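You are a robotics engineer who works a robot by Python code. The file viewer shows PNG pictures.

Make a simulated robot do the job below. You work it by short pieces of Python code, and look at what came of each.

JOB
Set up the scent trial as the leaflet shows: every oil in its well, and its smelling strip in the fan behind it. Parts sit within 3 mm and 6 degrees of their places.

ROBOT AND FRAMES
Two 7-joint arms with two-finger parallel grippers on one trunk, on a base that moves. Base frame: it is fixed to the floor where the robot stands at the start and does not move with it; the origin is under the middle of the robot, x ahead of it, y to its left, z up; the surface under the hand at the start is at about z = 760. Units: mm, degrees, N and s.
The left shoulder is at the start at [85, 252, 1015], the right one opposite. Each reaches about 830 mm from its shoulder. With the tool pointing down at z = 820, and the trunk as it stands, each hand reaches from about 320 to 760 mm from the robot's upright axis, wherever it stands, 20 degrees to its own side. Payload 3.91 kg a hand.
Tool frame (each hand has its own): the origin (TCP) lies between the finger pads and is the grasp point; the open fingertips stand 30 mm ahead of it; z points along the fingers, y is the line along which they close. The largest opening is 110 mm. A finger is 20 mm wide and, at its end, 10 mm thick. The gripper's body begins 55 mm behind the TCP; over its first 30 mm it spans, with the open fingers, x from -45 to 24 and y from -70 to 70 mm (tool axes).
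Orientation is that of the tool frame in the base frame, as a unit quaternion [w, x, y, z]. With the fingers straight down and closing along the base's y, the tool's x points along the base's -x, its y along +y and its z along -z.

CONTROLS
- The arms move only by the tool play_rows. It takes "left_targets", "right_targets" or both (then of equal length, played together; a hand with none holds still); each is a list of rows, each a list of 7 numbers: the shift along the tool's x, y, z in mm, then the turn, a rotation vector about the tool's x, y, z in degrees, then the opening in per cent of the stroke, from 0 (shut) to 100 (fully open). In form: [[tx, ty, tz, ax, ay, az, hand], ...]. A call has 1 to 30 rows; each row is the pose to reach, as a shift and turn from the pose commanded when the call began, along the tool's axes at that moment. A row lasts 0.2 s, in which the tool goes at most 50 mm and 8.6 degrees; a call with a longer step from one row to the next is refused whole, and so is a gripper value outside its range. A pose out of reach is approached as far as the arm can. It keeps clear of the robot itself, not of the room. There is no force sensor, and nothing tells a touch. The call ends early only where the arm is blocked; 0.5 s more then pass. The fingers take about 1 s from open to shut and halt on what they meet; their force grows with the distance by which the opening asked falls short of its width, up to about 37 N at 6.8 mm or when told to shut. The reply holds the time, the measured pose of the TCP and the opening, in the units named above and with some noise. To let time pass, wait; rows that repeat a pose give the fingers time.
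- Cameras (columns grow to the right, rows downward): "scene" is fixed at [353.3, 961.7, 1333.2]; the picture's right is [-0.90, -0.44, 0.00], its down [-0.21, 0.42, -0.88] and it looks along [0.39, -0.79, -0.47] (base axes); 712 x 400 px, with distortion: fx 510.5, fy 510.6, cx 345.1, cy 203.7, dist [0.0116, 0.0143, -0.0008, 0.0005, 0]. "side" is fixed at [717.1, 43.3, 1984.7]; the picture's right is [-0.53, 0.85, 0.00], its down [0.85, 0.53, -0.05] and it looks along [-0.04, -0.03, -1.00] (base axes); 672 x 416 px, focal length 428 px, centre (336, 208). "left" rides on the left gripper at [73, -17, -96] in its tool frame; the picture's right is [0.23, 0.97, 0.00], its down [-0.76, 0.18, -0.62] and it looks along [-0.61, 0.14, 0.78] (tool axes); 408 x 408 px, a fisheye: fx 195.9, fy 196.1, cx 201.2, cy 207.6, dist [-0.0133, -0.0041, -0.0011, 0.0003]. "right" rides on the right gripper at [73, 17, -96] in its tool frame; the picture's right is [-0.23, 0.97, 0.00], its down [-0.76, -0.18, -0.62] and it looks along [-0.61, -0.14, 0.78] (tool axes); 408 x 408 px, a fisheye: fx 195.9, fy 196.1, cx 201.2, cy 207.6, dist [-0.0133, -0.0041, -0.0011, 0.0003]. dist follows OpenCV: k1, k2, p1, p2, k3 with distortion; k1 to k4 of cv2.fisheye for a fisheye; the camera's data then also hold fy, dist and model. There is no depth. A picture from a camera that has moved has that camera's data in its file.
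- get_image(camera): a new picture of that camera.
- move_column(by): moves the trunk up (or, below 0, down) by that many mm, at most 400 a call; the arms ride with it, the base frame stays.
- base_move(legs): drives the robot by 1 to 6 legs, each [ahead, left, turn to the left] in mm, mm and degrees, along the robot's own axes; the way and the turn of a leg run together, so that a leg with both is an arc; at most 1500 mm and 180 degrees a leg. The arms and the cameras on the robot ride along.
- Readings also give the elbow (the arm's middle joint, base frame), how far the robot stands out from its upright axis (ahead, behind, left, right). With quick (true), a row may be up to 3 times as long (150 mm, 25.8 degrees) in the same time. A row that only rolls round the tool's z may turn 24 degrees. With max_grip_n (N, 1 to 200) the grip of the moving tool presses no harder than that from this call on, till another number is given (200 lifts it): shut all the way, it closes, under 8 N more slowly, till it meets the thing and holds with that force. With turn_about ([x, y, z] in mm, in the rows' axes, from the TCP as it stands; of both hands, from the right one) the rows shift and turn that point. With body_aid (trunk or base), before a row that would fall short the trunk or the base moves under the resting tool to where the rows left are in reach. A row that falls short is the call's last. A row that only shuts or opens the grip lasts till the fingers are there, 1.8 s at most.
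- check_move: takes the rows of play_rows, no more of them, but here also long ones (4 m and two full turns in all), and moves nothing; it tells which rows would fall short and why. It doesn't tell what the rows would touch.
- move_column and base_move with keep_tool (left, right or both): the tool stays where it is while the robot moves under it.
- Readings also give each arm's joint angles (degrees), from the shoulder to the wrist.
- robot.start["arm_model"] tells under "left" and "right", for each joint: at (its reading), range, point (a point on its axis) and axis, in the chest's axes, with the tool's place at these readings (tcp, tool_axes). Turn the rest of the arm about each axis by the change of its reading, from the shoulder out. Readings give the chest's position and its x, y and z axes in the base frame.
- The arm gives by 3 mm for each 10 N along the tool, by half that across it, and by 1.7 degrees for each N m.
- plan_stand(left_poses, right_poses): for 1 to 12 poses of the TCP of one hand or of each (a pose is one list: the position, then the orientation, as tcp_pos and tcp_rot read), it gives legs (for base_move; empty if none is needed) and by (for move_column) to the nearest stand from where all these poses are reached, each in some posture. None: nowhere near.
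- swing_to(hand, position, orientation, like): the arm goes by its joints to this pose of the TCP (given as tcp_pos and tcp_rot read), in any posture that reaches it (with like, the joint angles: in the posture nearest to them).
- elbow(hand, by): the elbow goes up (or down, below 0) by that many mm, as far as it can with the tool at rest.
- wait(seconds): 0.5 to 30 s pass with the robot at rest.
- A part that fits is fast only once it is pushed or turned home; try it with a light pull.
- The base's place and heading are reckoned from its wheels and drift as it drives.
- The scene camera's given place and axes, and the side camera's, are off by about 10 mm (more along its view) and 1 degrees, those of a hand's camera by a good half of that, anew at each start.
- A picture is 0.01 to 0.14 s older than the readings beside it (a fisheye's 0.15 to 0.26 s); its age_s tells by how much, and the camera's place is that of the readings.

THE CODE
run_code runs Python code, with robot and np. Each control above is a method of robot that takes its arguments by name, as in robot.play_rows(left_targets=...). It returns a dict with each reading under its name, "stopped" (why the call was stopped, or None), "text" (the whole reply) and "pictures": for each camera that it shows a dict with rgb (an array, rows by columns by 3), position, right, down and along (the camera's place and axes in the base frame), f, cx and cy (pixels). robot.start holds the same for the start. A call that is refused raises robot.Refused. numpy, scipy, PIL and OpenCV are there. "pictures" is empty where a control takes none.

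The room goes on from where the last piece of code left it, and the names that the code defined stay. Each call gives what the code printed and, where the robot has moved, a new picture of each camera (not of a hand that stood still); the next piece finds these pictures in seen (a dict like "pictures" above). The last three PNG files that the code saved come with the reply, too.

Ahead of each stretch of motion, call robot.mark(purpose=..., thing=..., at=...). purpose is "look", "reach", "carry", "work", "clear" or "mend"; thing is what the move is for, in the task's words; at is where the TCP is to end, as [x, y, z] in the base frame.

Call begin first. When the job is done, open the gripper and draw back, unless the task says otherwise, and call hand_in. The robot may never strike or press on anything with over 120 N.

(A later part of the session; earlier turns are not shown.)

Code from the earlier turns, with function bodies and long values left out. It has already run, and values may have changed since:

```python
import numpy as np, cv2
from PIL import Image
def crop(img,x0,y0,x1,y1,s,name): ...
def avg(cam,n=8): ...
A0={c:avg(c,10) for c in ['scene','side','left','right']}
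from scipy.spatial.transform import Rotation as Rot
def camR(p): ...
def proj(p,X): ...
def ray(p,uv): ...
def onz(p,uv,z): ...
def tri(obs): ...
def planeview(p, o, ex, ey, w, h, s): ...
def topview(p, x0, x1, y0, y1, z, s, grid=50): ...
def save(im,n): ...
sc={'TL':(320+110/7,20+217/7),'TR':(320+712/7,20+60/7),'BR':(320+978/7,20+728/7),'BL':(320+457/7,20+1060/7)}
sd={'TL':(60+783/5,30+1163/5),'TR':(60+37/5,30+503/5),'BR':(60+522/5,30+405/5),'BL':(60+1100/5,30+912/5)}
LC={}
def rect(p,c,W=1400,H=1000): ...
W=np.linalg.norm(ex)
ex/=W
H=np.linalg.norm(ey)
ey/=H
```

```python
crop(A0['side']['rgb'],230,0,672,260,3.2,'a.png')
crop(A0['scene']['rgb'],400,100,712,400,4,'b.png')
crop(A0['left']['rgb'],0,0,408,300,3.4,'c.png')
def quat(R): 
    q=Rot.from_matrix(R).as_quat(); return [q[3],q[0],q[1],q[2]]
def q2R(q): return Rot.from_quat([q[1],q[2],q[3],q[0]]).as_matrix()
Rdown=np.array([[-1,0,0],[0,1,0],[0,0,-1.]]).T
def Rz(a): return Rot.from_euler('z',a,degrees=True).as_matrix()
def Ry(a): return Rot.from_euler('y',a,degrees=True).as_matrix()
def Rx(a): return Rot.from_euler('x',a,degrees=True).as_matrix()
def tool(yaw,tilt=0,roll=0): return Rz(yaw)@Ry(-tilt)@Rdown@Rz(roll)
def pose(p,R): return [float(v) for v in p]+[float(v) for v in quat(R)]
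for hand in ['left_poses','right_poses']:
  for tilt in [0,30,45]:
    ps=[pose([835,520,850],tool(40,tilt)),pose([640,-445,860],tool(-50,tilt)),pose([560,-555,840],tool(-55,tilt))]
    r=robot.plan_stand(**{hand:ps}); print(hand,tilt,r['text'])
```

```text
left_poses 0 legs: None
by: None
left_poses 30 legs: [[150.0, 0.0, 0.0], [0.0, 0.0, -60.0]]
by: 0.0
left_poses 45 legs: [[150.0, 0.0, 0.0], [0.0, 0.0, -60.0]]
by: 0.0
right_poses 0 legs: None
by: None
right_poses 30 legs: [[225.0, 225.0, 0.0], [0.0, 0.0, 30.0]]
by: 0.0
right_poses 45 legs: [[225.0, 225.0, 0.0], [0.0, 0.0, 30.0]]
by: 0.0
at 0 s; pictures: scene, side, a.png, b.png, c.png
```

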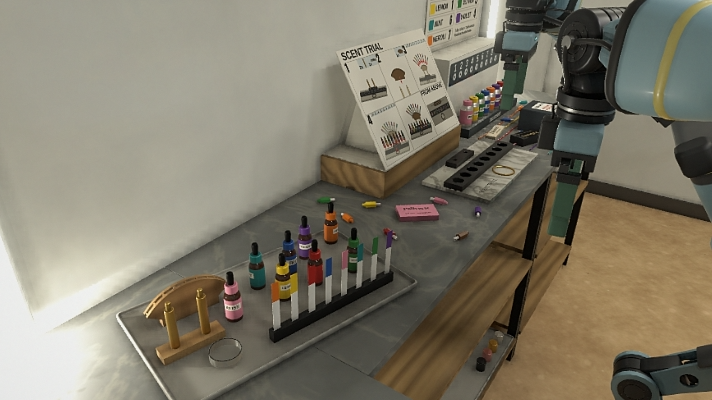

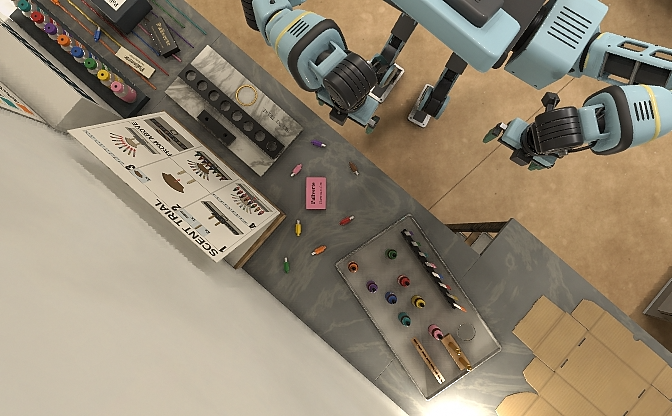

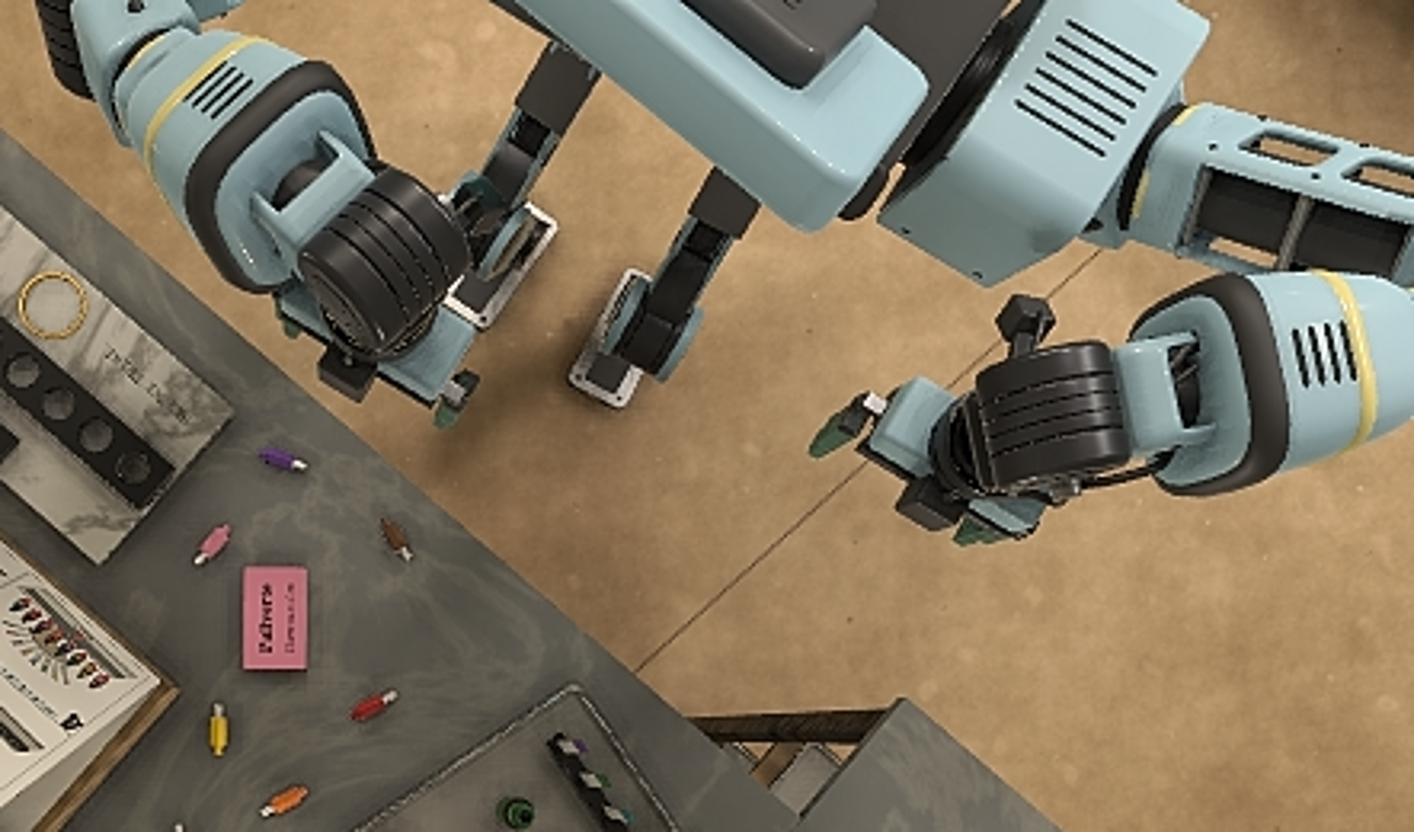

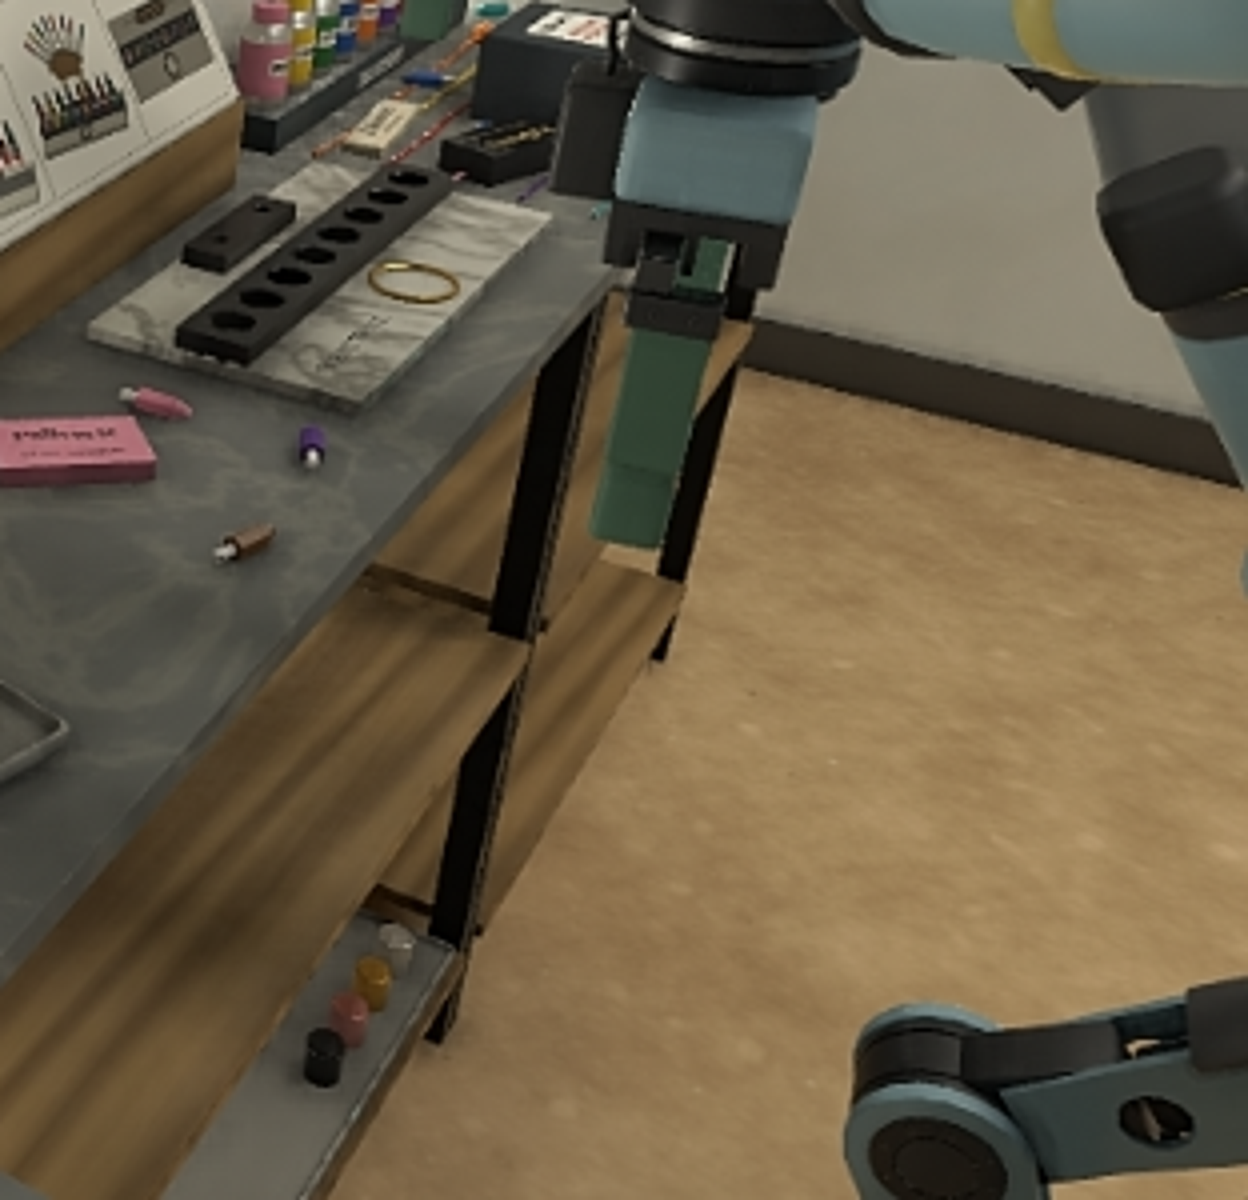

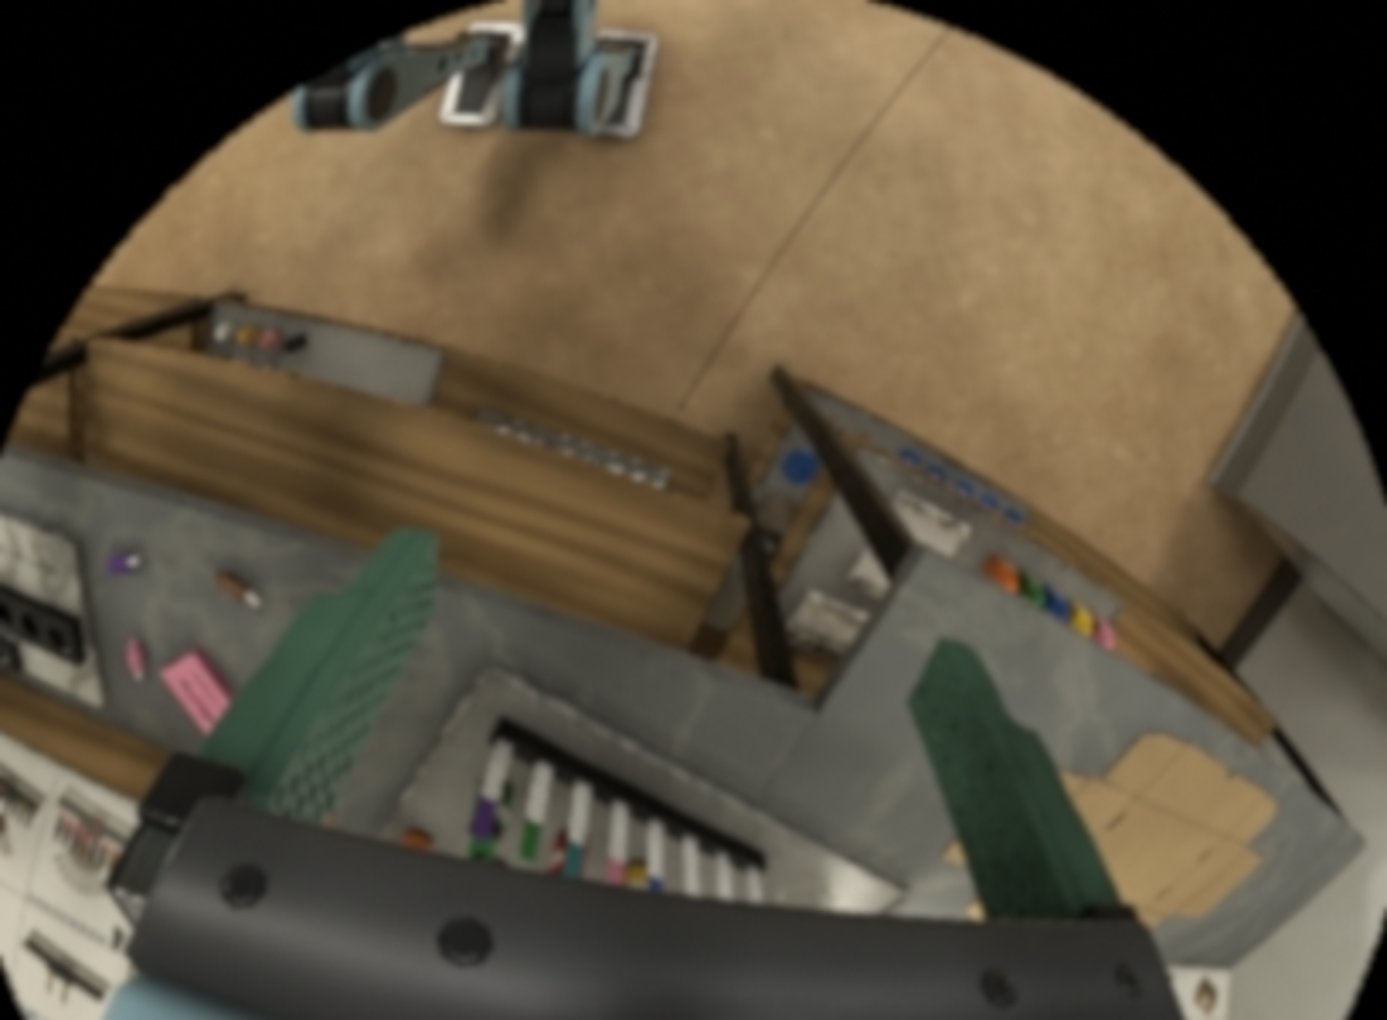

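```python
print('knee',tri([(A0['scene'],(400+930/4,100+1160/4)),(A0['side'],(230+690/3.2,345/3.2)),(A0['left'],(600/3.4,95/3.4))]))
print('knee R',tri([(A0['right'],(150,17)),(A0['left'],(305/3.4,110/3.4))]))
print('toe',onz(A0['side'],np.array([[230+570/3.2,383/3.2],[230+622/3.2,408/3.2],[230+485/3.2,328/3.2]]),20))
AM=robot.start['arm_model']
def fk(hand,q,all_=False):
    m=AM[hand]; R=np.eye(3); t=np.zeros(3); pts=[]; axs=[]
    for i in range(7):
        a=np.array(m['axis'][i]); a=a/np.linalg.norm(a); p=np.array(m['point'][i])
        pts.append(R@p+t); axs.append(R@a)
        Ri=Rot.from_rotvec(a*np.radians(q[i]-m['at'][i])).as_matrix()
        t=t+R@(p-Ri@p); R=R@Ri
    T=np.array(m['tool_axes']).T
    if all_: return R@np.array(m['tcp'])+t,R@T,np.array(pts),np.array(axs)
    return R@np.array(m['tcp'])+t,R@T
CP=np.array(robot.start['chest position']); CA=np.array(robot.start['chest axes']).T
for h in ['left','right']:
    p,R=fk(h,robot.start[h+'_joint angles']); print(h,CP+CA@p,(CA@R).round(3))
p,R,pts,axs=fk('right',AM['right']['at'],True)
print(np.linalg.norm(np.diff(np.vstack([pts,p]),axis=0),axis=1), np.linalg.norm(pts[3]-pts[1]),np.linalg.norm(pts[5]-pts[3]),np.linalg.norm(p-pts[5]))
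r=robot.check_move(right_targets=[[-100,0,100,0,0,0,100],[-300,300,200,0,0,0,100]]); print(r)
for i in range(5):
    r=robot.get_image(camera='right'); print({k:v for k,v in r.items() if k!='pictures'}, r['pictures']['right']['position'],r['pictures']['right']['along'])
```

```text
knee (array([175.44308368, 158.66291637, 599.18749948]), [array([3.13, 6.65]), array([7.54, 0.42]), array([-12.41,   4.01])])
knee R (array([ 136.77684906, -155.3222671 ,  455.68185354]), [array([0.91, 0.93]), array([-0.43, -1.09])])
toe [[106.01738095  57.17157956  20.        ]
 [ 97.38182053 140.36532453  20.        ]
 [102.41731748 -90.09876138  20.        ]]
left [ 356.6074433   297.61575187 1039.00333093] [[-1.    -0.001 -0.   ]
 [-0.001  1.     0.001]
 [ 0.     0.001 -1.   ]]
right [ 489.56696367  -61.48127788 1078.96106931] [[-1.    -0.001  0.   ]
 [-0.001  1.    -0.001]
 [-0.    -0.001 -1.   ]]
[ 70.          99.85013771 234.8939548  102.73874634 208.91637083
  55.06877518 135.01770254] 334.16804155993134 308.64085925230313 190.08642771118616
{'stopped': None, 'text': "right hand would fall short: row 2 (row 2: the arm would meet the robot's body; short by 272.0 mm and 0.0 degrees; no clear posture reaches the last pose from here; it does with the base 212.0 mm ahead and 212.0 to the left; with body_aid the robot looks for a place from which the rows are in reach)", 'right hand would fall short': "row 2 (row 2: the arm would meet the robot's body; short by 272.0 mm and 0.0 degrees; no clear posture reaches the last pose from here; it does with the base 212.0 mm ahead and 212.0 to the left; with body_aid the robot looks for a place from which the rows are in reach)", 'pictures': {}}
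{'stopped': None, 'text': 'taken', 'taken': ''} [ 416.3  -46.  1174.2] [ 0.6074 -0.1404 -0.7819]
{'stopped': None, 'text': 'taken', 'taken': ''} [ 416.3  -46.  1174.2] [ 0.6074 -0.1404 -0.7819]
{'stopped': None, 'text': 'taken', 'taken': ''} [ 416.3  -46.  1174.2] [ 0.6074 -0.1404 -0.7819]
{'stopped': None, 'text': 'taken', 'taken': ''} [ 416.3  -46.  1174.2] [ 0.6074 -0.1404 -0.7819]
{'stopped': None, 'text': 'taken', 'taken': ''} [ 416.3  -46.  1174.2] [ 0.6074 -0.1404 -0.7819]
at 0 s; pictures: scene, side
```

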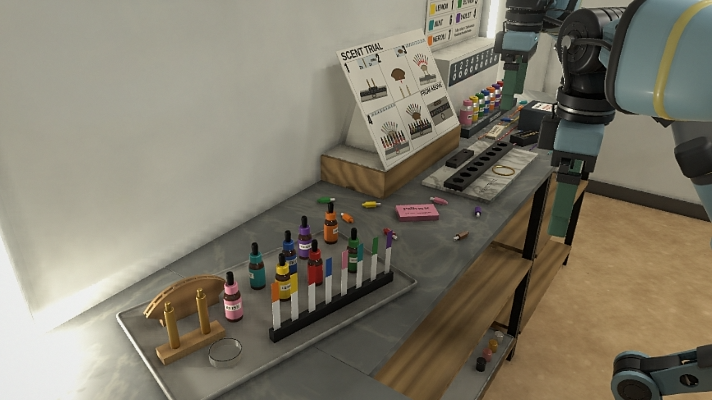

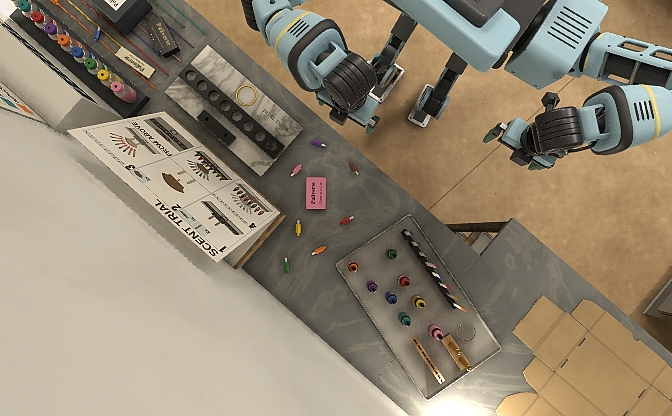

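```python
from scipy.optimize import least_squares
def cp(x0,y0,s): return lambda u,v:(x0+(u+.5)/s-.5,y0+(v+.5)/s-.5)
b=cp(110,180,4); c=cp(320,200,6)
F={}
for n,s1,s2 in [('orange',(882,93),(204,411)),('violet',(777,148),(322,543)),('blue',(711,205),(440,608)),('red',(819,241),(522,501)),('teal',(579,254),(528,741)),('yellow',(686,297),(612,629)),('pink',(479,371),(720,820)),('green',(976,196),(445,331)),
  ('postA',(231,492),(897,1010)),('postB',(359,438),(833,918)),('trayFL',(34,540),(646,1196)),('trayNR',(1222,407),(535,92)),('dish',(461,677),(878,791)),
  ('s_orange',(659,409),(872,662)),('s_violet',(1122,205),(556,200)),('s_blue',(876,313),(732,462)),('fanL',(143,538),(738,1092)),('fanR',(462,400),(560,833))]:
    F[n]={'scene':b(*s1),'side':c(*s2)}
# points read in the z=760 top views -> pixels
def tv(cam,u,v): return tuple(proj(A0[cam],[1000-(v+.5),800-(u+.5),760]))
for n,s1,s2,s3 in [('w_green',(801,134),(835,136),(826,133)),('w_yel',(829,243),(863,244),(855,245)),('w_red',(706,334),(738,339),(729,338)),('w_brown',(759,452),(793,453),(783,456)),('w_vio',(879,468),(918,470),(911,474)),('w_pink',(917,350),(949,351),(943,353)),('w_or',(747,190),(778,190),(770,190)),
   ('ring',(1151,470),(1185,477),(1191,479)),('slabNR',(1318,537),(1364,542),(1379,549)),('slabFL',(975,297),(1022,299),(1021,297)),('slabNL',(960,478),(996,481),(991,486)),('holeR',(1237,349),(1246,356),(1265,349)),('boxF',(842,286),(862,289),(856,285))]:
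    F[n]={'scene':tv('scene',*s1),'side':tv('side',*s2),'right':tv('right',*s3)}
F['trayNR']['right']=tv('right',587,432)
l=cp(0,0,3.4)
F['w_brown']['left']=l(253,601);F['w_vio']['left']=l(133,560);F['trayNR']['left']=l(492,672);F['s_violet']['left']=l(484,836)
for k in sc: F['L'+k]={'scene':tuple(np.array(sc[k])-.5),'side':tuple(np.array(sd[k])-.5)}
def adj(p,d):
    q=dict(p); R=Rot.from_rotvec(np.radians(d[3:])).as_matrix()
    q['position']=p['position']+d[:3]
    for k in ['right','down','along']: q[k]=R@p[k]
    return q
cams=['scene','side','right','left']; names=list(F)
X0=np.array([tri([(A0[k],uv) for k,uv in F[n].items()])[0] for n in names])
def res(x):
    cs={k:adj(A0[k],x[6*i:6*i+6]) for i,k in enumerate(cams)}; X=x[24:].reshape(-1,3); r=[]
    for n,Xi in zip(names,X):
        for k,uv in F[n].items(): r+=list((proj(cs[k],Xi)-uv)/0.5)
    for i,k in enumerate(cams):
        s=1 if i<2 else .5
        r+=list(x[6*i:6*i+3]/(8*s))+list(x[6*i+3:6*i+6]/(.7*s))
    return np.array(r)
so=least_squares(res,np.r_[np.zeros(24),X0.ravel()],loss='soft_l1')
print(so.x[:24].reshape(4,6).round(2),np.sqrt(np.mean(so.fun**2)))
W0=dict(zip(names,so.x[24:].reshape(-1,3)))
for n in names: print(n,W0[n].round(1))
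C0={k:adj(A0[k],so.x[6*i:6*i+6]) for i,k in enumerate(cams)}
```

```text
[[-0.72 -3.97 -1.11 -0.99  0.33 -0.33]
 [-0.89  9.65  7.03  0.02  0.21 -0.3 ]
 [ 1.15  0.37 -1.22  0.32 -0.09  0.05]
 [-0.71 -1.06  0.12  0.07  0.04 -0.06]] 0.5160883431405673
orange [773.9 146.  856.7]
violet [793.8 219.1 856.1]
blue [792.8 279.  856. ]
red [733.5 285.  856.8]
teal [821.7 341.5 856.3]
yellow [762.  348.5 855.7]
pink [807.3 431.  855.2]
green [688.1 217.9 857. ]
postA [836.5 536.8 859.3]
postB [816.1 492.  860.3]
trayFL [978.8 517.7 769.9]
trayNR [565.9 207.9 772. ]
dish [762.9 511.5 780.5]
s_orange [712.8 444.5 876.8]
s_violet [614.  226.6 876.3]
s_blue [671.3 349.7 875.8]
fanL [911.1 519.1 797.3]
fanR [854.5 389.8 798.9]
w_green [858.4 -24.7 769. ]
w_yel [749.3 -52.9 769.3]
w_red [657.8  71.6 768.4]
w_brown [541.2  17.6 770. ]
w_vio [ 523.7 -107.2  769.1]
w_pink [ 641.1 -137.9  772.9]
w_or [803.1  30.9 768.7]
ring [ 517.4 -370.4  779.1]
slabNR [ 451.  -548.   778.3]
slabFL [ 696.7 -213.1  767.2]
slabNL [ 512.2 -184.   772.8]
holeR [ 634.2 -428.3  790.6]
boxF [703.  -52.8 777.2]
LTL [ 900.4 -123.3 1099. ]
LTR [ 831.8 -539.8 1099.1]
LBR [ 681.9 -516.4  840.8]
LBL [ 752.8 -101.5  834.2]
at 0 s; pictures: none, as the robot has not moved
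```

```python
RNG=np.array(AM['right']['range'])
def ik(hand,p,R,q0,it=60,w=0.0):
    q=np.array(q0,float)
    for i in range(it):
        pc,Rc,pts,axs=fk(hand,q,True)
        e=np.r_[p-pc,Rot.from_matrix(R@Rc.T).as_rotvec()*200]
        J=np.vstack([np.cross(axs,pc-pts).T,axs.T*200])
        mid=RNG.mean(1); half=(RNG[:,1]-RNG[:,0])/2; u=(q-mid)/half
        Wi=np.diag(1/(1+30*u**8))
        Jp=Wi@J.T@np.linalg.inv(J@Wi@J.T+25*np.eye(6))
        g=-0.15*u**7
        dq=Jp@e+(np.eye(7)-Jp@J)@g*(1 if i<it-8 else 0)
        dq=np.degrees(dq); dq*=min(1,20/np.abs(dq).max())
        q=np.clip(q+dq,RNG[:,0],RNG[:,1])
    pc,Rc=fk(hand,q); return q,np.linalg.norm(p-pc),np.degrees(np.linalg.norm(Rot.from_matrix(R@Rc.T).as_rotvec()))
def tochest(p,R,st):
    Rb=Rz(st[2]); pl=Rb.T@(np.array(p,float)-[st[0],st[1],0]); return CA.T@(pl-CP),CA.T@Rb.T@R
def axrot(az,a): return Rot.from_rotvec(np.radians(a)*np.array([np.cos(np.radians(az)),np.sin(np.radians(az)),0])).as_matrix()
OPS=[('postA',[836,537,850],tool(45,12)),('postA up',[836,537,950],tool(45,12)),('foot',[640,-400,950],tool(-45,12)),('foot dn',[640,-430,860],tool(-45,12)),
 ('fan',[883,455,825],tool(66,10)),('fan up',[883,455,930],tool(66,10)),('fanpl',[640,-395,930],tool(81,10)),('fanpl rev',[640,-395,930],tool(-99,10)),
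 ('s_or',[713,444,885],tool(66,0)),('s_vi',[614,227,885],tool(66,0)),('s_vi up',[614,227,1000],tool(66,0)),
 ('sl L',[660,-270,1020],tool(-99,35)),('sl R',[620,-520,1020],tool(-99,-20)),('sl M',[640,-400,1070],tool(-99,0)),
 ('well1',[605,-235,860],tool(-9,15)),('well8',[555,-540,860],tool(-9,15)),('dish',[763,511,805],tool(45,0)),('ring',[517,-370,815],tool(-30,15))]
for st in [(200,215,15),(185,180,30),(180,125,45)]:
    print(st); q=np.array([110,30,-60,60,-60,80,-60.])
    for n,p,R in OPS:
        best=None
        for q0 in [q,[110,30,-60,60,-60,80,0],[90,90,-60,50,-100,80,60],[90,90,-60,50,-100,80,-100]]:
            qq,e1,e2=ik('right',*tochest(p,R,st),q0,40)
            if best is None or e1+e2*3<best[1]+best[2]*3-.5: best=(qq,e1,e2)
            if e1<1 and e2<.3: break
        q=best[0]; print('  %-10s'%n,q.round(0),round(best[1],1),round(best[2],1))
```

```text
(200, 215, 15)
  postA      [ 127.  -22.  -92.   22.  -91.   75. -164.] 39.9 4.4
  postA up   [ 136.  -19.  -89.   25.  -87.   81. -163.] 46.4 6.5
  foot       [  94.  121.  -57.   97.  -82.   85. -138.] 0.0 0.0
  foot dn    [ 102.  118.  -75.   95.  -88.   75. -141.] 0.0 0.0
  fan        [124. -14. -89.  21. -89.  76. 165.] 24.4 3.7
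  fan up     [133. -14. -86.  22. -87.  84. 165.] 29.3 4.5
  fanpl      [ 74. 120. -54.  83. -56.  85.  82.] 0.0 0.0
  fanpl rev  [ 72. 123. -50.  95. -75.  81. -84.] 0.0 0.0
  s_or       [ 132.   -7.  -89.   61.  -84.   93. -163.] 0.0 0.0
  s_vi       [ 137.   32.  -91.  123.  -79.   89. -140.] 0.0 0.0
  s_vi up    [ 148.   31.  -83.  115.  -64.   98. -144.] 0.0 0.0
  sl L       [ 49. 133. -17. 114. -81.  95. -56.] 0.0 0.0
  sl R       [  24.  114.  -54.   15.  -10.  113. -141.] 17.7 2.7
  sl M       [  56.  132.  -36.   74.  -51.   94. -102.] 0.0 0.0
  well1      [ 109.  126.  -76.  134.  -91.   72. -145.] 0.0 0.0
  well8      [ 58. 127. -85.  73. -17.  50. 126.] 0.0 0.0
  dish       [ 119.  -23.  -39.    9. -145.   91.  172.] 125.0 6.5
  ring       [ 101.  141.  -90.  122.  -89.   54. -152.] 0.0 0.0
(185, 180, 30)
  postA      [ 127.  -17.  -92.    6.  -89.   78. -172.] 9.1 2.1
  postA up   [ 136.  -12.  -89.   16.  -89.   85. -167.] 16.8 3.0
  foot       [ 116.  137.  -69.  100.  -88.   94. -141.] 0.0 0.0
  foot dn    [ 120.  137.  -85.   98.  -93.   82. -144.] 0.0 0.0
  fan        [ 119.   -4.  -51.   19. -127.   87.  163.] 0.0 0.0
  fan up     [ 131.   -7.  -55.   11. -119.   92.  160.] 3.3 0.9
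  fanpl      [100. 135. -74.  86. -62.  90.  82.] 0.0 0.0
  fanpl rev  [ -50.  142. -107.   99.   85.   93.  171.] 0.0 0.0
  s_or       [ 133.   12.  -92.   73.  -82.   92. -155.] 0.0 0.0
  s_vi       [ 139.   47.  -93.  130.  -78.   89. -133.] 0.0 0.0
  s_vi up    [ 150.   45.  -85.  122.  -63.   99. -136.] 0.0 0.0
  sl L       [ 75. 138. -42. 120. -84. 100. -57.] 0.0 0.0
  sl R       [  58.  116. -101.   15.   -2.  114. -145.] 10.2 1.7
  sl M       [  82.  139.  -54.   77.  -61.  101. -100.] 0.0 0.0
  well1      [ 137.  146.  -85.  137.  -96.   92. -151.] 0.0 0.0
  well8      [  61.  132. -115.   72.   10.   50.  105.] 0.0 0.0
  dish       [ 124.   -8.  -94.   32.  -87.   87. -155.] 0.0 0.0
  ring       [  -9.  134. -101.  122.   91.   60.   65.] 0.0 0.0
(180, 125, 45)
  postA      [ 128.    7.  -93.   29.  -91.   80. -158.] 0.0 0.0
  postA up   [ 136.   -2.  -91.   11.  -89.   88. -167.] 1.8 0.5
  foot       [ -23.  128. -121.  104.   81.   86.  109.] 0.0 0.0
  foot dn    [ -25.  121. -108.  101.   88.   76.  107.] 0.0 0.0
  fan        [ 105.   12.  -25.   45. -148.  101.  169.] 0.0 0.0
  fan up     [ 118.   12.  -29.   39. -144.  107.  169.] 0.0 0.0
  fanpl      [-57.  30. 107.  90. -78. 107.  86.] 0.0 0.0
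  fanpl rev  [ 132.  147.  -70.  103. -102.  115.  -88.] 15.6 1.9
  s_or       [ 135.   27.  -96.   80.  -81.   91. -149.] 0.0 0.0
  s_vi       [ 140.   60.  -94.  135.  -78.   91. -126.] 0.0 0.0
  s_vi up    [ 152.   57.  -85.  127.  -62.  102. -127.] 0.0 0.0
  sl L       [ 97. 147. -55. 125. -89. 113. -57.] 0.6 0.1
  sl R       [  86.  126. -119.   12.  -15.  115. -146.] 4.1 3.0
  sl M       [  19.  147. -126.   81.   32.   82. -167.] 0.4 0.1
  well1      [ -41.  142. -100.  140.   94.   91.   55.] 0.0 0.0
  well8      [ -38.   89. -112.   74.  106.  100.   72.] 0.0 0.0
  dish       [ 125.   12.  -96.   47.  -86.   86. -145.] 0.0 0.0
  ring       [  -9.  116. -118.  123.  -84.  -74. -120.] 0.0 0.0
at 0 s; pictures: none, as the robot has not moved
```

```python
def rows_from(p0,R0,poses,grip=100):
    out=[]
    for p,R in poses:
        out.append([float(v) for v in np.r_[R0.T@(np.array(p,float)-p0),np.degrees(Rot.from_matrix(R0.T@R).as_rotvec())]]+[grip])
    return out
p0=np.array(robot.start['right_tcp_pos']); R0=q2R(robot.start['right_tcp_rot'])
def emu(st,seq):
    Rb=Rz(st[2]); ps=[(Rb.T@(np.array(p,float)-[st[0],st[1],0]),Rb.T@R) for p,R in seq]
    try: return robot.check_move(right_targets=rows_from(p0,R0,ps))['text'][:330]
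    except robot.Refused as e: return 'REF '+str(e)
SEQ={'post':[([836,537,950],tool(50,27)),([836,537,850],tool(50,27)),([836,537,950],tool(50,27)),([720,60,960],tool(5,27)),([640,-430,920],tool(-45,27)),([640,-430,865],tool(-45,27))],
'fan':[([883,455,930],tool(66,20)),([883,455,822],tool(66,20)),([883,455,930],tool(66,20)),([700,60,960],tool(72,20)),([640,-395,960],tool(81,20)),([640,-395,915],tool(81,20))],
'stripL':[([660,330,950],tool(66,15)),([660,330,885],tool(66,15)),([660,330,1000],tool(66,15)),([680,0,1030],tool(72,0)),([660,-250,1030],tool(81,-20)),([660,-280,990],tool(81,-20))],
'stripR':[([640,290,950],tool(66,-20)),([640,290,885],tool(66,-20)),([640,290,1000],tool(66,-20)),([680,0,1080],tool(72,0)),([635,-400,1090],tool(81,15)),([620,-540,1030],tool(81,15)),([620,-510,990],tool(81,15))],
'pink':[([807,431,950],tool(-50,12)),([807,431,850],tool(-50,12)),([807,431,980],tool(-50,12)),([650,0,980],tool(-30,12)),([605,-235,920],tool(-9,12)),([605,-235,860],tool(-9,12))],
'teal':[([822,341,950],tool(-100,12)),([822,341,850],tool(-100,12)),([822,341,980],tool(-100,12)),([650,0,980],tool(-50,12)),([520,-300,920],tool(-9,12)),([555,-540,920],tool(-9,12)),([555,-540,860],tool(-9,12))],
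'dish':[([763,511,900],tool(50,15)),([763,511,800],tool(50,15)),([763,511,950],tool(50,15)),([620,50,950],tool(0,15)),([517,-370,900],tool(-45,15)),([517,-370,812],tool(-45,15))]}
for st in [(205,195,25),(195,160,35)]:
    print(st)
    for n,s in SEQ.items(): print('  ',n,emu(st,s))
```

```text
(205, 195, 25)
   post every row is in reach
   fan right hand would fall short: row 1, 2, 3, 4, 5, 6 (row 1: joint 7 at its end (1 is at the shoulder); short by 32.0 mm and 5.0 degrees; another posture of the arm reaches the last pose; with body_aid the robot looks for a place from which the rows are in reach)
   stripL right hand would fall short: row 4, 5, 6 (row 4: joint 6, 7 at its end (1 is at the shoulder); short by 12.0 mm and 1.0 degrees; another posture of the arm reaches the last pose; with body_aid the robot looks for a place from which the rows are in reach)
   stripR right hand would fall short: row 4, 5, 6, 7 (row 4: joint 1, 6 at its end (1 is at the shoulder); short by 52.0 mm and 3.0 degrees; another posture of the arm reaches the last pose; with body_aid the robot looks for a place from which the rows are in reach)
   pink every row is in reach
   teal right hand would fall short: row 5, 6, 7 (row 5: joint 1, 6 at its end (1 is at the shoulder); short by 321.0 mm and 39.0 degrees; another posture of the arm reaches the last pose; with body_aid the robot looks for a place from which the rows are in reach)
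   dish right hand would fall short: row 4, 5, 6 (row 4: joint 4 at its end (1 is at the shoulder); short by 61.0 mm and 6.0 degrees; another posture of the arm reaches the last pose; with body_aid the robot looks for a place from which the rows are in reach)
(195, 160, 35)
   post right hand would fall short: row 5, 6 (row 5: joint 4 at its end (1 is at the shoulder); short by 486.0 mm and 49.0 degrees; another posture of the arm reaches the last pose; with body_aid the robot looks for a place from which the rows are in reach)
   fan right hand would fall short: row 1, 2, 3, 4, 5, 6 (row 1: joint 7 at its end (1 is at the shoulder); short by 19.0 mm and 2.0 degrees; another posture of the arm reaches the last pose; with body_aid the robot looks for a place from which the rows are in reach)
   stripL right hand would fall short: row 4, 5, 6 (row 4: joint 1, 6 at its end (1 is at the shoulder); short by 38.0 mm and 2.0 degrees; another posture of the arm reaches the last pose; with body_aid the robot looks for a place from which the rows are in reach)
   stripR right hand would fall short: row 4, 5, 6, 7 (row 4: joint 1, 6 at its end (1 is at the shoulder); short by 97.0 mm and 7.0 degrees; another posture of the arm reaches the last pose; with body_aid the robot looks for a place from which the rows are in reach)
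   pink right hand would fall short: row 4, 5, 6 (row 4: joint 1, 6 at its end (1 is at the shoulder); short by 32.0 mm and 1.0 degrees; another posture of the arm reaches the last pose; with body_aid the robot looks for a place from which the rows are in reach)
   teal right hand would fall short: row 4, 5, 6, 7 (row 4: joint 1, 6 at its end (1 is at the shoulder); short by 48.0 mm and 6.0 degrees; another posture of the arm reaches the last pose; with body_aid the robot looks for a place from which the rows are in reach)
   dish right hand would fall short: row 4, 5, 6 (row 4: joint 4 at its end (1 is at the shoulder); short by 88.0 mm and 9.0 degrees; another posture of the arm reaches the last pose; with body_aid the robot looks for a place from which the rows are in reach)
at 0 s; pictures: scene, side
```

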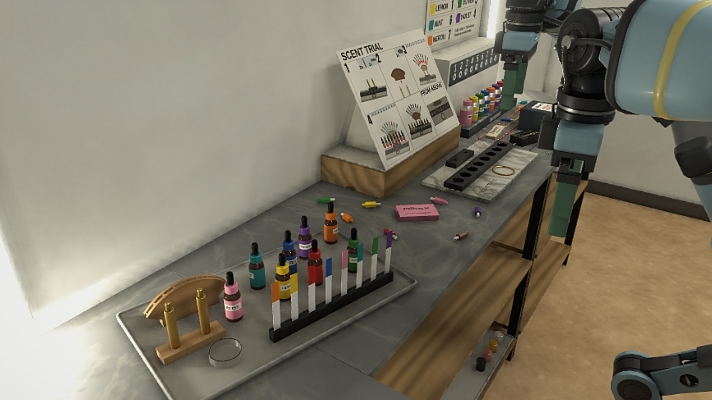

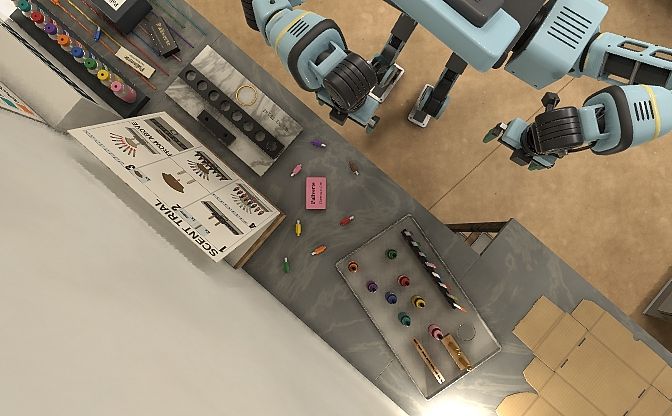

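```python
for nm,(u,v) in {'edge1':(498,459),'edge2':(900,525),'edge3':(1400,603),'corner':(350,578),'inner':(372,440)}.items():
    print(nm,onz(C0['side'],np.array(tv('side',u,v)),763).round(0))
for nm,(u,v) in {'edge1':(590,485),'edge2':(900,535),'edge3':(1300,597)}.items():
    print(nm,onz(C0['right'],np.array(tv('right',u,v)),763).round(0))
print('cab',onz(C0['left'],np.array([l(1213,485),l(1295,315),l(1290,560)]),0).round(0))
print('legs',onz(C0['left'],np.array([l(778,370),l(730,436),l(240,297)]),0).round(0))
SEQ={'post':[([790,505,960],tool(35,27)),([836,537,850],tool(35,27)),([836,537,950],tool(35,27)),([830,250,970],tool(20,27)),([790,0,960],tool(-5,27)),([700,-220,950],tool(-25,27)),([640,-430,920],tool(-40,27)),([640,-430,865],tool(-40,27)),([640,-430,930],tool(-40,27)),([700,-220,950],tool(-25,27)),([790,0,960],tool(-5,27)),([830,250,970],tool(20,27)),([816,492,850],tool(35,27))],
'fan':[([700,0,930],tool(-20,20)),([830,200,930],tool(-80,0)),([883,455,900],tool(-114,-22)),([883,455,822],tool(-114,-22)),([883,455,930],tool(-114,-22)),([850,200,930],tool(-110,-22)),([780,0,920],tool(-105,-22)),([680,-200,920],tool(-99,-22)),([640,-395,940],tool(-99,-22)),([640,-395,915],tool(-99,-22))],
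'fan2':[([700,0,930],tool(-20,20)),([830,200,930],tool(-80,0)),([883,455,900],tool(-114,-15)),([883,455,822],tool(-114,-15)),([883,455,930],tool(-114,-15)),([850,200,930],tool(-110,-5)),([780,0,920],tool(-105,0)),([680,-200,920],tool(-99,0)),([640,-395,940],tool(-99,-15)),([640,-395,915],tool(-99,-15))],
}
for st in [(205,195,25),(205,230,25),(210,260,20)]:
    print(st)
    for n,s in SEQ.items(): print('  ',n,emu(st,s))
```

```text
edge1 [536. 313. 763.]
edge2 [467. -90. 763.]
edge3 [ 386. -591.  763.]
corner [417. 463. 763.]
inner [555. 440. 763.]
edge1 [515. 211. 763.]
edge2 [466. -97. 763.]
edge3 [ 405. -490.  763.]
cab [[ 294. 1478.    0.]
 [-197. 1533.    0.]
 [ 341. 1900.    0.]]
legs [[ 430.  473.    0.]
 [ 567.  425.    0.]
 [ 409. -535.    0.]]
(205, 195, 25)
   post every row is in reach
   fan every row is in reach
   fan2 every row is in reach
(205, 230, 25)
   post every row is in reach
   fan every row is in reach
   fan2 every row is in reach
(210, 260, 20)
   post every row is in reach
   fan every row is in reach
   fan2 every row is in reach
at 0 s; pictures: scene, side
```

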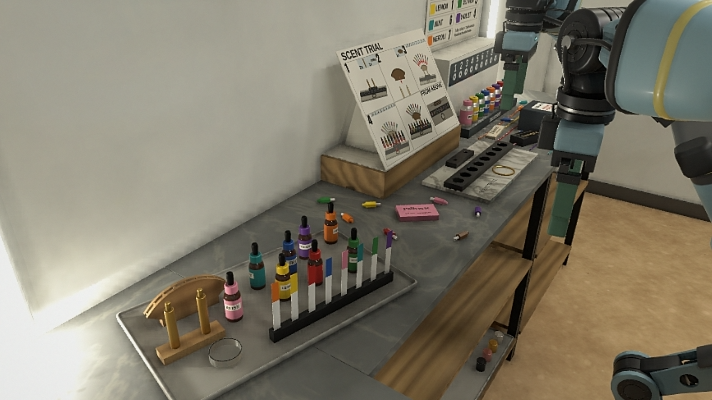

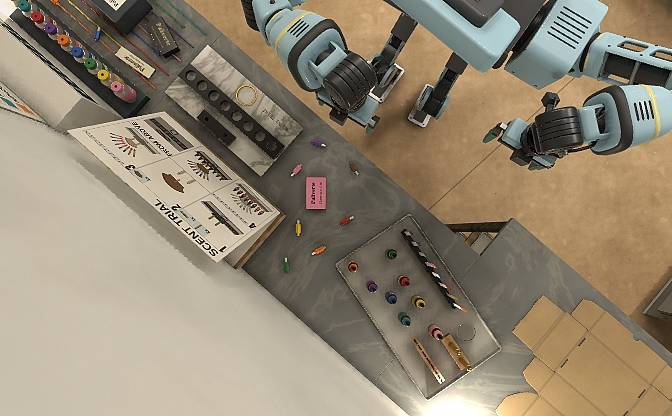

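```python
def sh(seq,dz,dx): return [(np.array(p,float)+[dx*.93,dx*.37,-dz],R) for p,R in seq]
def strip_seq(px,py,ang,t0):
    # ang>0: slot leans to +y
    c=np.array([640,-393,800]); d=np.array([np.cos(np.radians(81))*np.sin(np.radians(ang)),np.sin(np.radians(81))*np.sin(np.radians(ang)),np.cos(np.radians(ang))])
    return [([720,100,1000],tool(-60,0)),([px,py,950],tool(-114,t0)),([px,py,885],tool(-114,t0)),([px,py,950],tool(-114,t0)),([740,120,1020],tool(-110,t0)),([700,-130,1080],tool(-104,(2*t0+ang)/2)),(c+d*270,tool(-99,t0+ang)),(c+d*215,tool(-99,t0+ang))]
SEQ={'pinkS':strip_seq(657,320,38,-15),'tealS':strip_seq(643,290,-38,25),'orS':strip_seq(713,444,-5,0),'viS':strip_seq(614,227,-16,15),'redS':strip_seq(685,382,-27,20),
'pink':[([807,431,950],tool(-50,12)),([807,431,850],tool(-50,12)),([807,431,930],tool(-50,12)),([760,50,950],tool(-30,12)),([605,-235,920],tool(-9,12)),([605,-235,860],tool(-9,12))],
'teal':[([822,341,950],tool(-100,12)),([822,341,850],tool(-100,12)),([822,341,950],tool(-100,12)),([750,0,950],tool(-50,12)),([520,-300,920],tool(-20,12)),([555,-540,920],tool(-9,12)),([555,-540,860],tool(-9,12))],
'dish':[([763,511,900],tool(35,20)),([763,511,800],tool(35,20)),([763,511,900],tool(35,20)),([750,50,900],tool(0,20)),([600,-220,900],tool(-25,20)),([517,-370,900],tool(-45,20)),([517,-370,812],tool(-45,20))]}
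for dz,dx in [(0,0),(100,20),(170,40)]:
    print(dz)
    for n,s in SEQ.items(): print('  ',n,emu((205,215,22),sh(s,dz,dx))[:190])
```

```text
0
   pinkS right hand would fall short: row 6, 7, 8 (row 6: joint 1, 6 at its end (1 is at the shoulder); short by 112.0 mm and 10.0 degrees; another posture of the arm reaches the last pose; with body
   tealS right hand would fall short: row 6, 7, 8 (row 6: joint 1, 6 at its end (1 is at the shoulder); short by 219.0 mm and 19.0 degrees; another posture of the arm reaches the last pose; with body
   orS right hand would fall short: row 6, 7, 8 (row 6: joint 1, 6 at its end (1 is at the shoulder); short by 128.0 mm and 3.0 degrees; another posture of the arm reaches the last pose; with body_
   viS right hand would fall short: row 6, 7, 8 (row 6: joint 1, 6 at its end (1 is at the shoulder); short by 186.0 mm and 8.0 degrees; another posture of the arm reaches the last pose; with body_
   redS right hand would fall short: row 6, 7, 8 (row 6: joint 1, 6 at its end (1 is at the shoulder); short by 201.0 mm and 13.0 degrees; another posture of the arm reaches the last pose; with body
   pink every row is in reach
   teal right hand would fall short: row 6, 7 (row 6: joint 7 at its end (1 is at the shoulder); short by 178.0 mm and 9.0 degrees; another posture of the arm reaches the last pose; with body_aid th
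   dish right hand would fall short: row 5, 6, 7 (row 5: joint 4 at its end (1 is at the shoulder); short by 130.0 mm and 11.0 degrees; another posture of the arm reaches the last pose; with body_ai
100
   pinkS right hand would fall short: row 6, 7, 8 (row 6: joint 6 at its end (1 is at the shoulder); short by 40.0 mm and 3.0 degrees; another posture of the arm reaches the last pose; with body_aid 
   tealS right hand would fall short: row 6, 7, 8 (row 6: joint 1, 6 at its end (1 is at the shoulder); short by 73.0 mm and 6.0 degrees; another posture of the arm reaches the last pose; with body_a
   orS every row is in reach
   viS right hand would fall short: row 6, 7, 8 (row 6: joint 1, 6 at its end (1 is at the shoulder); short by 64.0 mm and 3.0 degrees; another posture of the arm reaches the last pose; with body_a
   redS right hand would fall short: row 6, 7, 8 (row 6: joint 1, 6 at its end (1 is at the shoulder); short by 69.0 mm and 4.0 degrees; another posture of the arm reaches the last pose; with body_a
   pink every row is in reach
   teal right hand would fall short: row 5, 6, 7 (row 5: joint 2 at its end (1 is at the shoulder); short by 34.0 mm and 3.0 degrees; another posture of the arm reaches the last pose; with body_aid 
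   dish every row is in reach
170
   pinkS every row is in reach
   tealS right hand would fall short: row 7 (row 7: the arm is stretched; short by 13.0 mm and 1.0 degrees; another posture of the arm reaches the last pose; with body_aid the robot looks for a place
   orS every row is in reach
   viS every row is in reach
   redS every row is in reach
   pink right hand would fall short: row 1, 2, 3 (row 1: the arm would meet the robot's body; short by 4.0 mm and 1.0 degrees; another posture of the arm reaches the last pose; with body_aid the rob
   teal right hand would fall short: row 6, 7 (row 6: joint 7 at its end (1 is at the shoulder); short by 148.0 mm and 7.0 degrees; another posture of the arm reaches the last pose; with body_aid th
   dish every row is in reach
at 0 s; pictures: scene, side
```

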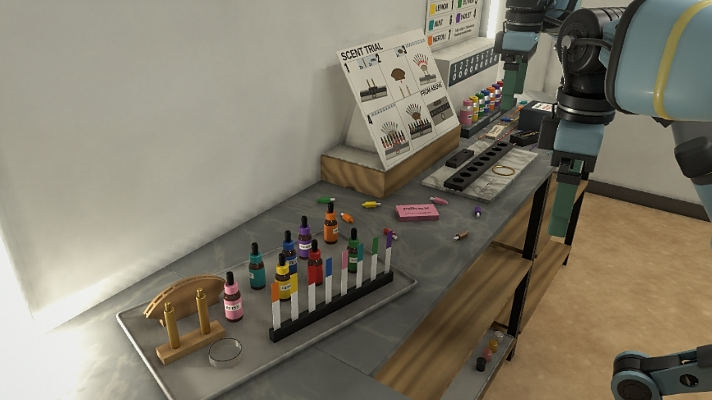

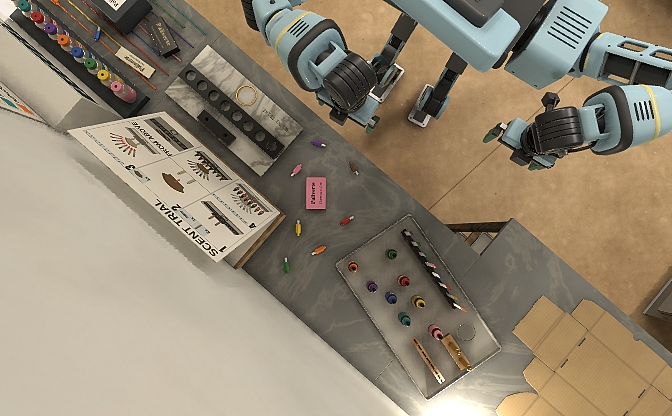

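```python
ST=(205,212,23)
d=Rz(ST[2]).T@np.array([ST[0],ST[1],0]); print(d)
end=np.array([ST[0],ST[1],0])+Rz(ST[2])@p0
robot.mark(purpose='reach',thing='first brass post',at=[float(v) for v in end])
r=robot.base_move(legs=[[0,0,ST[2]],[float(d[0]),float(d[1]),0]])
print(r['text']); LAST=r
```

```text
[271.5384942  115.04714759   0.        ]
t: 3.5
left_tcp_pos: [418.0, 619.4, 1040.3]
left_tcp_rot: [0.0, -0.195, 0.981, 0.0]
left_finger_gap: 110.1
left_joint angles: [27.8, 125.7, 35.6, 125.3, 133.3, -88.1, 48.4]
left_elbow: [133.0, 734.5, 1219.3]
right_tcp_pos: [677.4, 337.4, 1079.4]
right_tcp_rot: [0.0, -0.193, 0.981, 0.0]
right_finger_gap: 110.1
right_joint angles: [143.8, 16.6, -70.8, 84.8, -72.5, 115.2, -104.8]
right_elbow: [683.8, 60.2, 1131.6]
trunk travel left (down, up): [-275.0, 239.0]
robot x, y, heading: [204.8, 205.9, 22.4]
stands out: [534.0, 319.0, 592.0, 394.0]
chest position: [263.0, 235.4, 1026.8]
chest axes: [[0.7585, 0.3114, -0.5725], [-0.38, 0.925, -0.0002], [0.5295, 0.2177, 0.8199]]
at 4 s; pictures: scene, right, left, side
```

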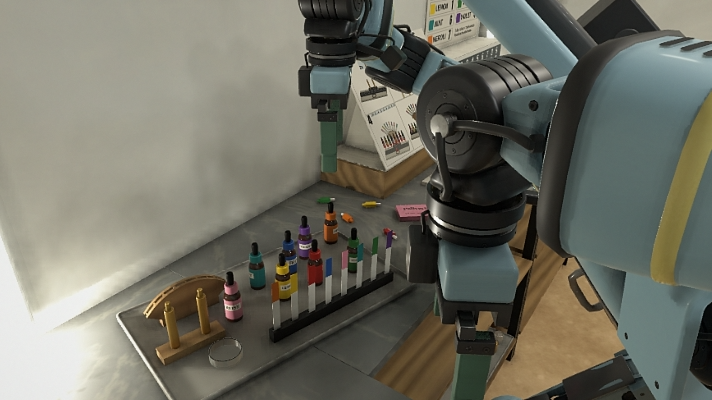

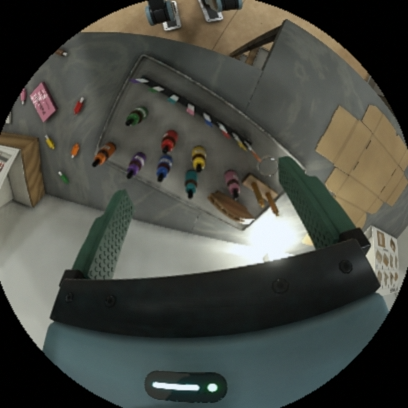

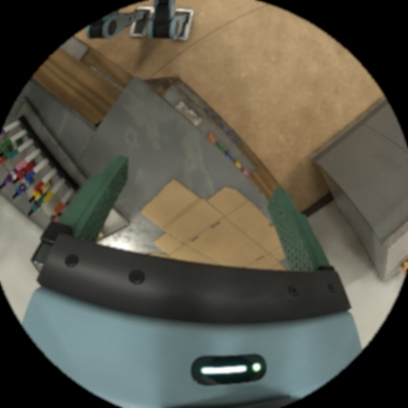

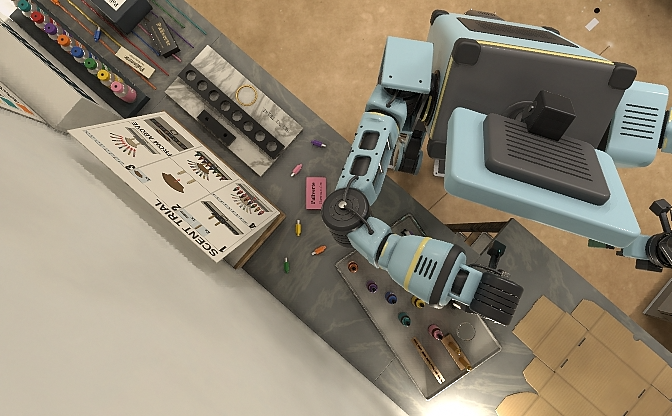

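```python
def mount(p,r,h):
    R=q2R(r[h+'_tcp_rot']); t=np.array(r[h+'_tcp_pos'])
    return R.T@(p['position']-t),(camR(p)@R)
V={}
V['v0']=A0['right']; V['v1']=avg('right',10); A1={c:avg(c,6) for c in ['scene','side','left']}
for p,r,h in [(A0['right'],robot.start,'right'),(V['v1'],LAST,'right'),(seen['right'],LAST,'right'),(A0['left'],robot.start,'left'),(A1['left'],LAST,'left')]:
    m=mount(p,r,h); print(h,m[0].round(2),m[1].round(4).tolist())
def fkw(r,h='right'):
    p,R=fk(h,r[h+'_joint angles']); A=np.array(r['chest axes']).T
    return np.array(r['chest position'])+A@p,A@R
print(fkw(LAST))
crop(V['v1']['rgb'],80,40,320,240,5.5,'a.png')
crop(V['v1']['rgb'],40,140,400,340,4,'b.png')
```

```text
right [ 72.27  16.34 -95.7 ] [[-0.2281, 0.9736, -0.0007], [-0.7612, -0.1788, -0.6234], [-0.6071, -0.1416, 0.7819]]
right [ 72.81  16.4  -95.1 ] [[-0.2248, 0.9744, 0.0007], [-0.762, -0.1753, -0.6234], [-0.6073, -0.1406, 0.7819]]
right [ 72.81  16.4  -95.1 ] [[-0.2248, 0.9744, 0.0007], [-0.762, -0.1753, -0.6234], [-0.6073, -0.1406, 0.7819]]
left [ 70.01 -17.6  -95.64] [[0.2272, 0.9738, -0.0009], [-0.7622, 0.1773, -0.6226], [-0.6061, 0.1421, 0.7826]]
left [ 71.07 -18.21 -93.6 ] [[0.2242, 0.9745, -0.0022], [-0.7628, 0.1741, -0.6227], [-0.6065, 0.1413, 0.7824]]
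(array([ 675.35605577,  337.45442795, 1079.18226828]), array([[-9.24879453e-01, -3.80555573e-01,  5.99695310e-04],
       [-3.80494569e-01,  9.24770849e-01, -1.04239495e-03],
       [-1.43545445e-04, -1.17760826e-03, -1.00005672e+00]]))
at 4 s; pictures: a.png, b.png
```

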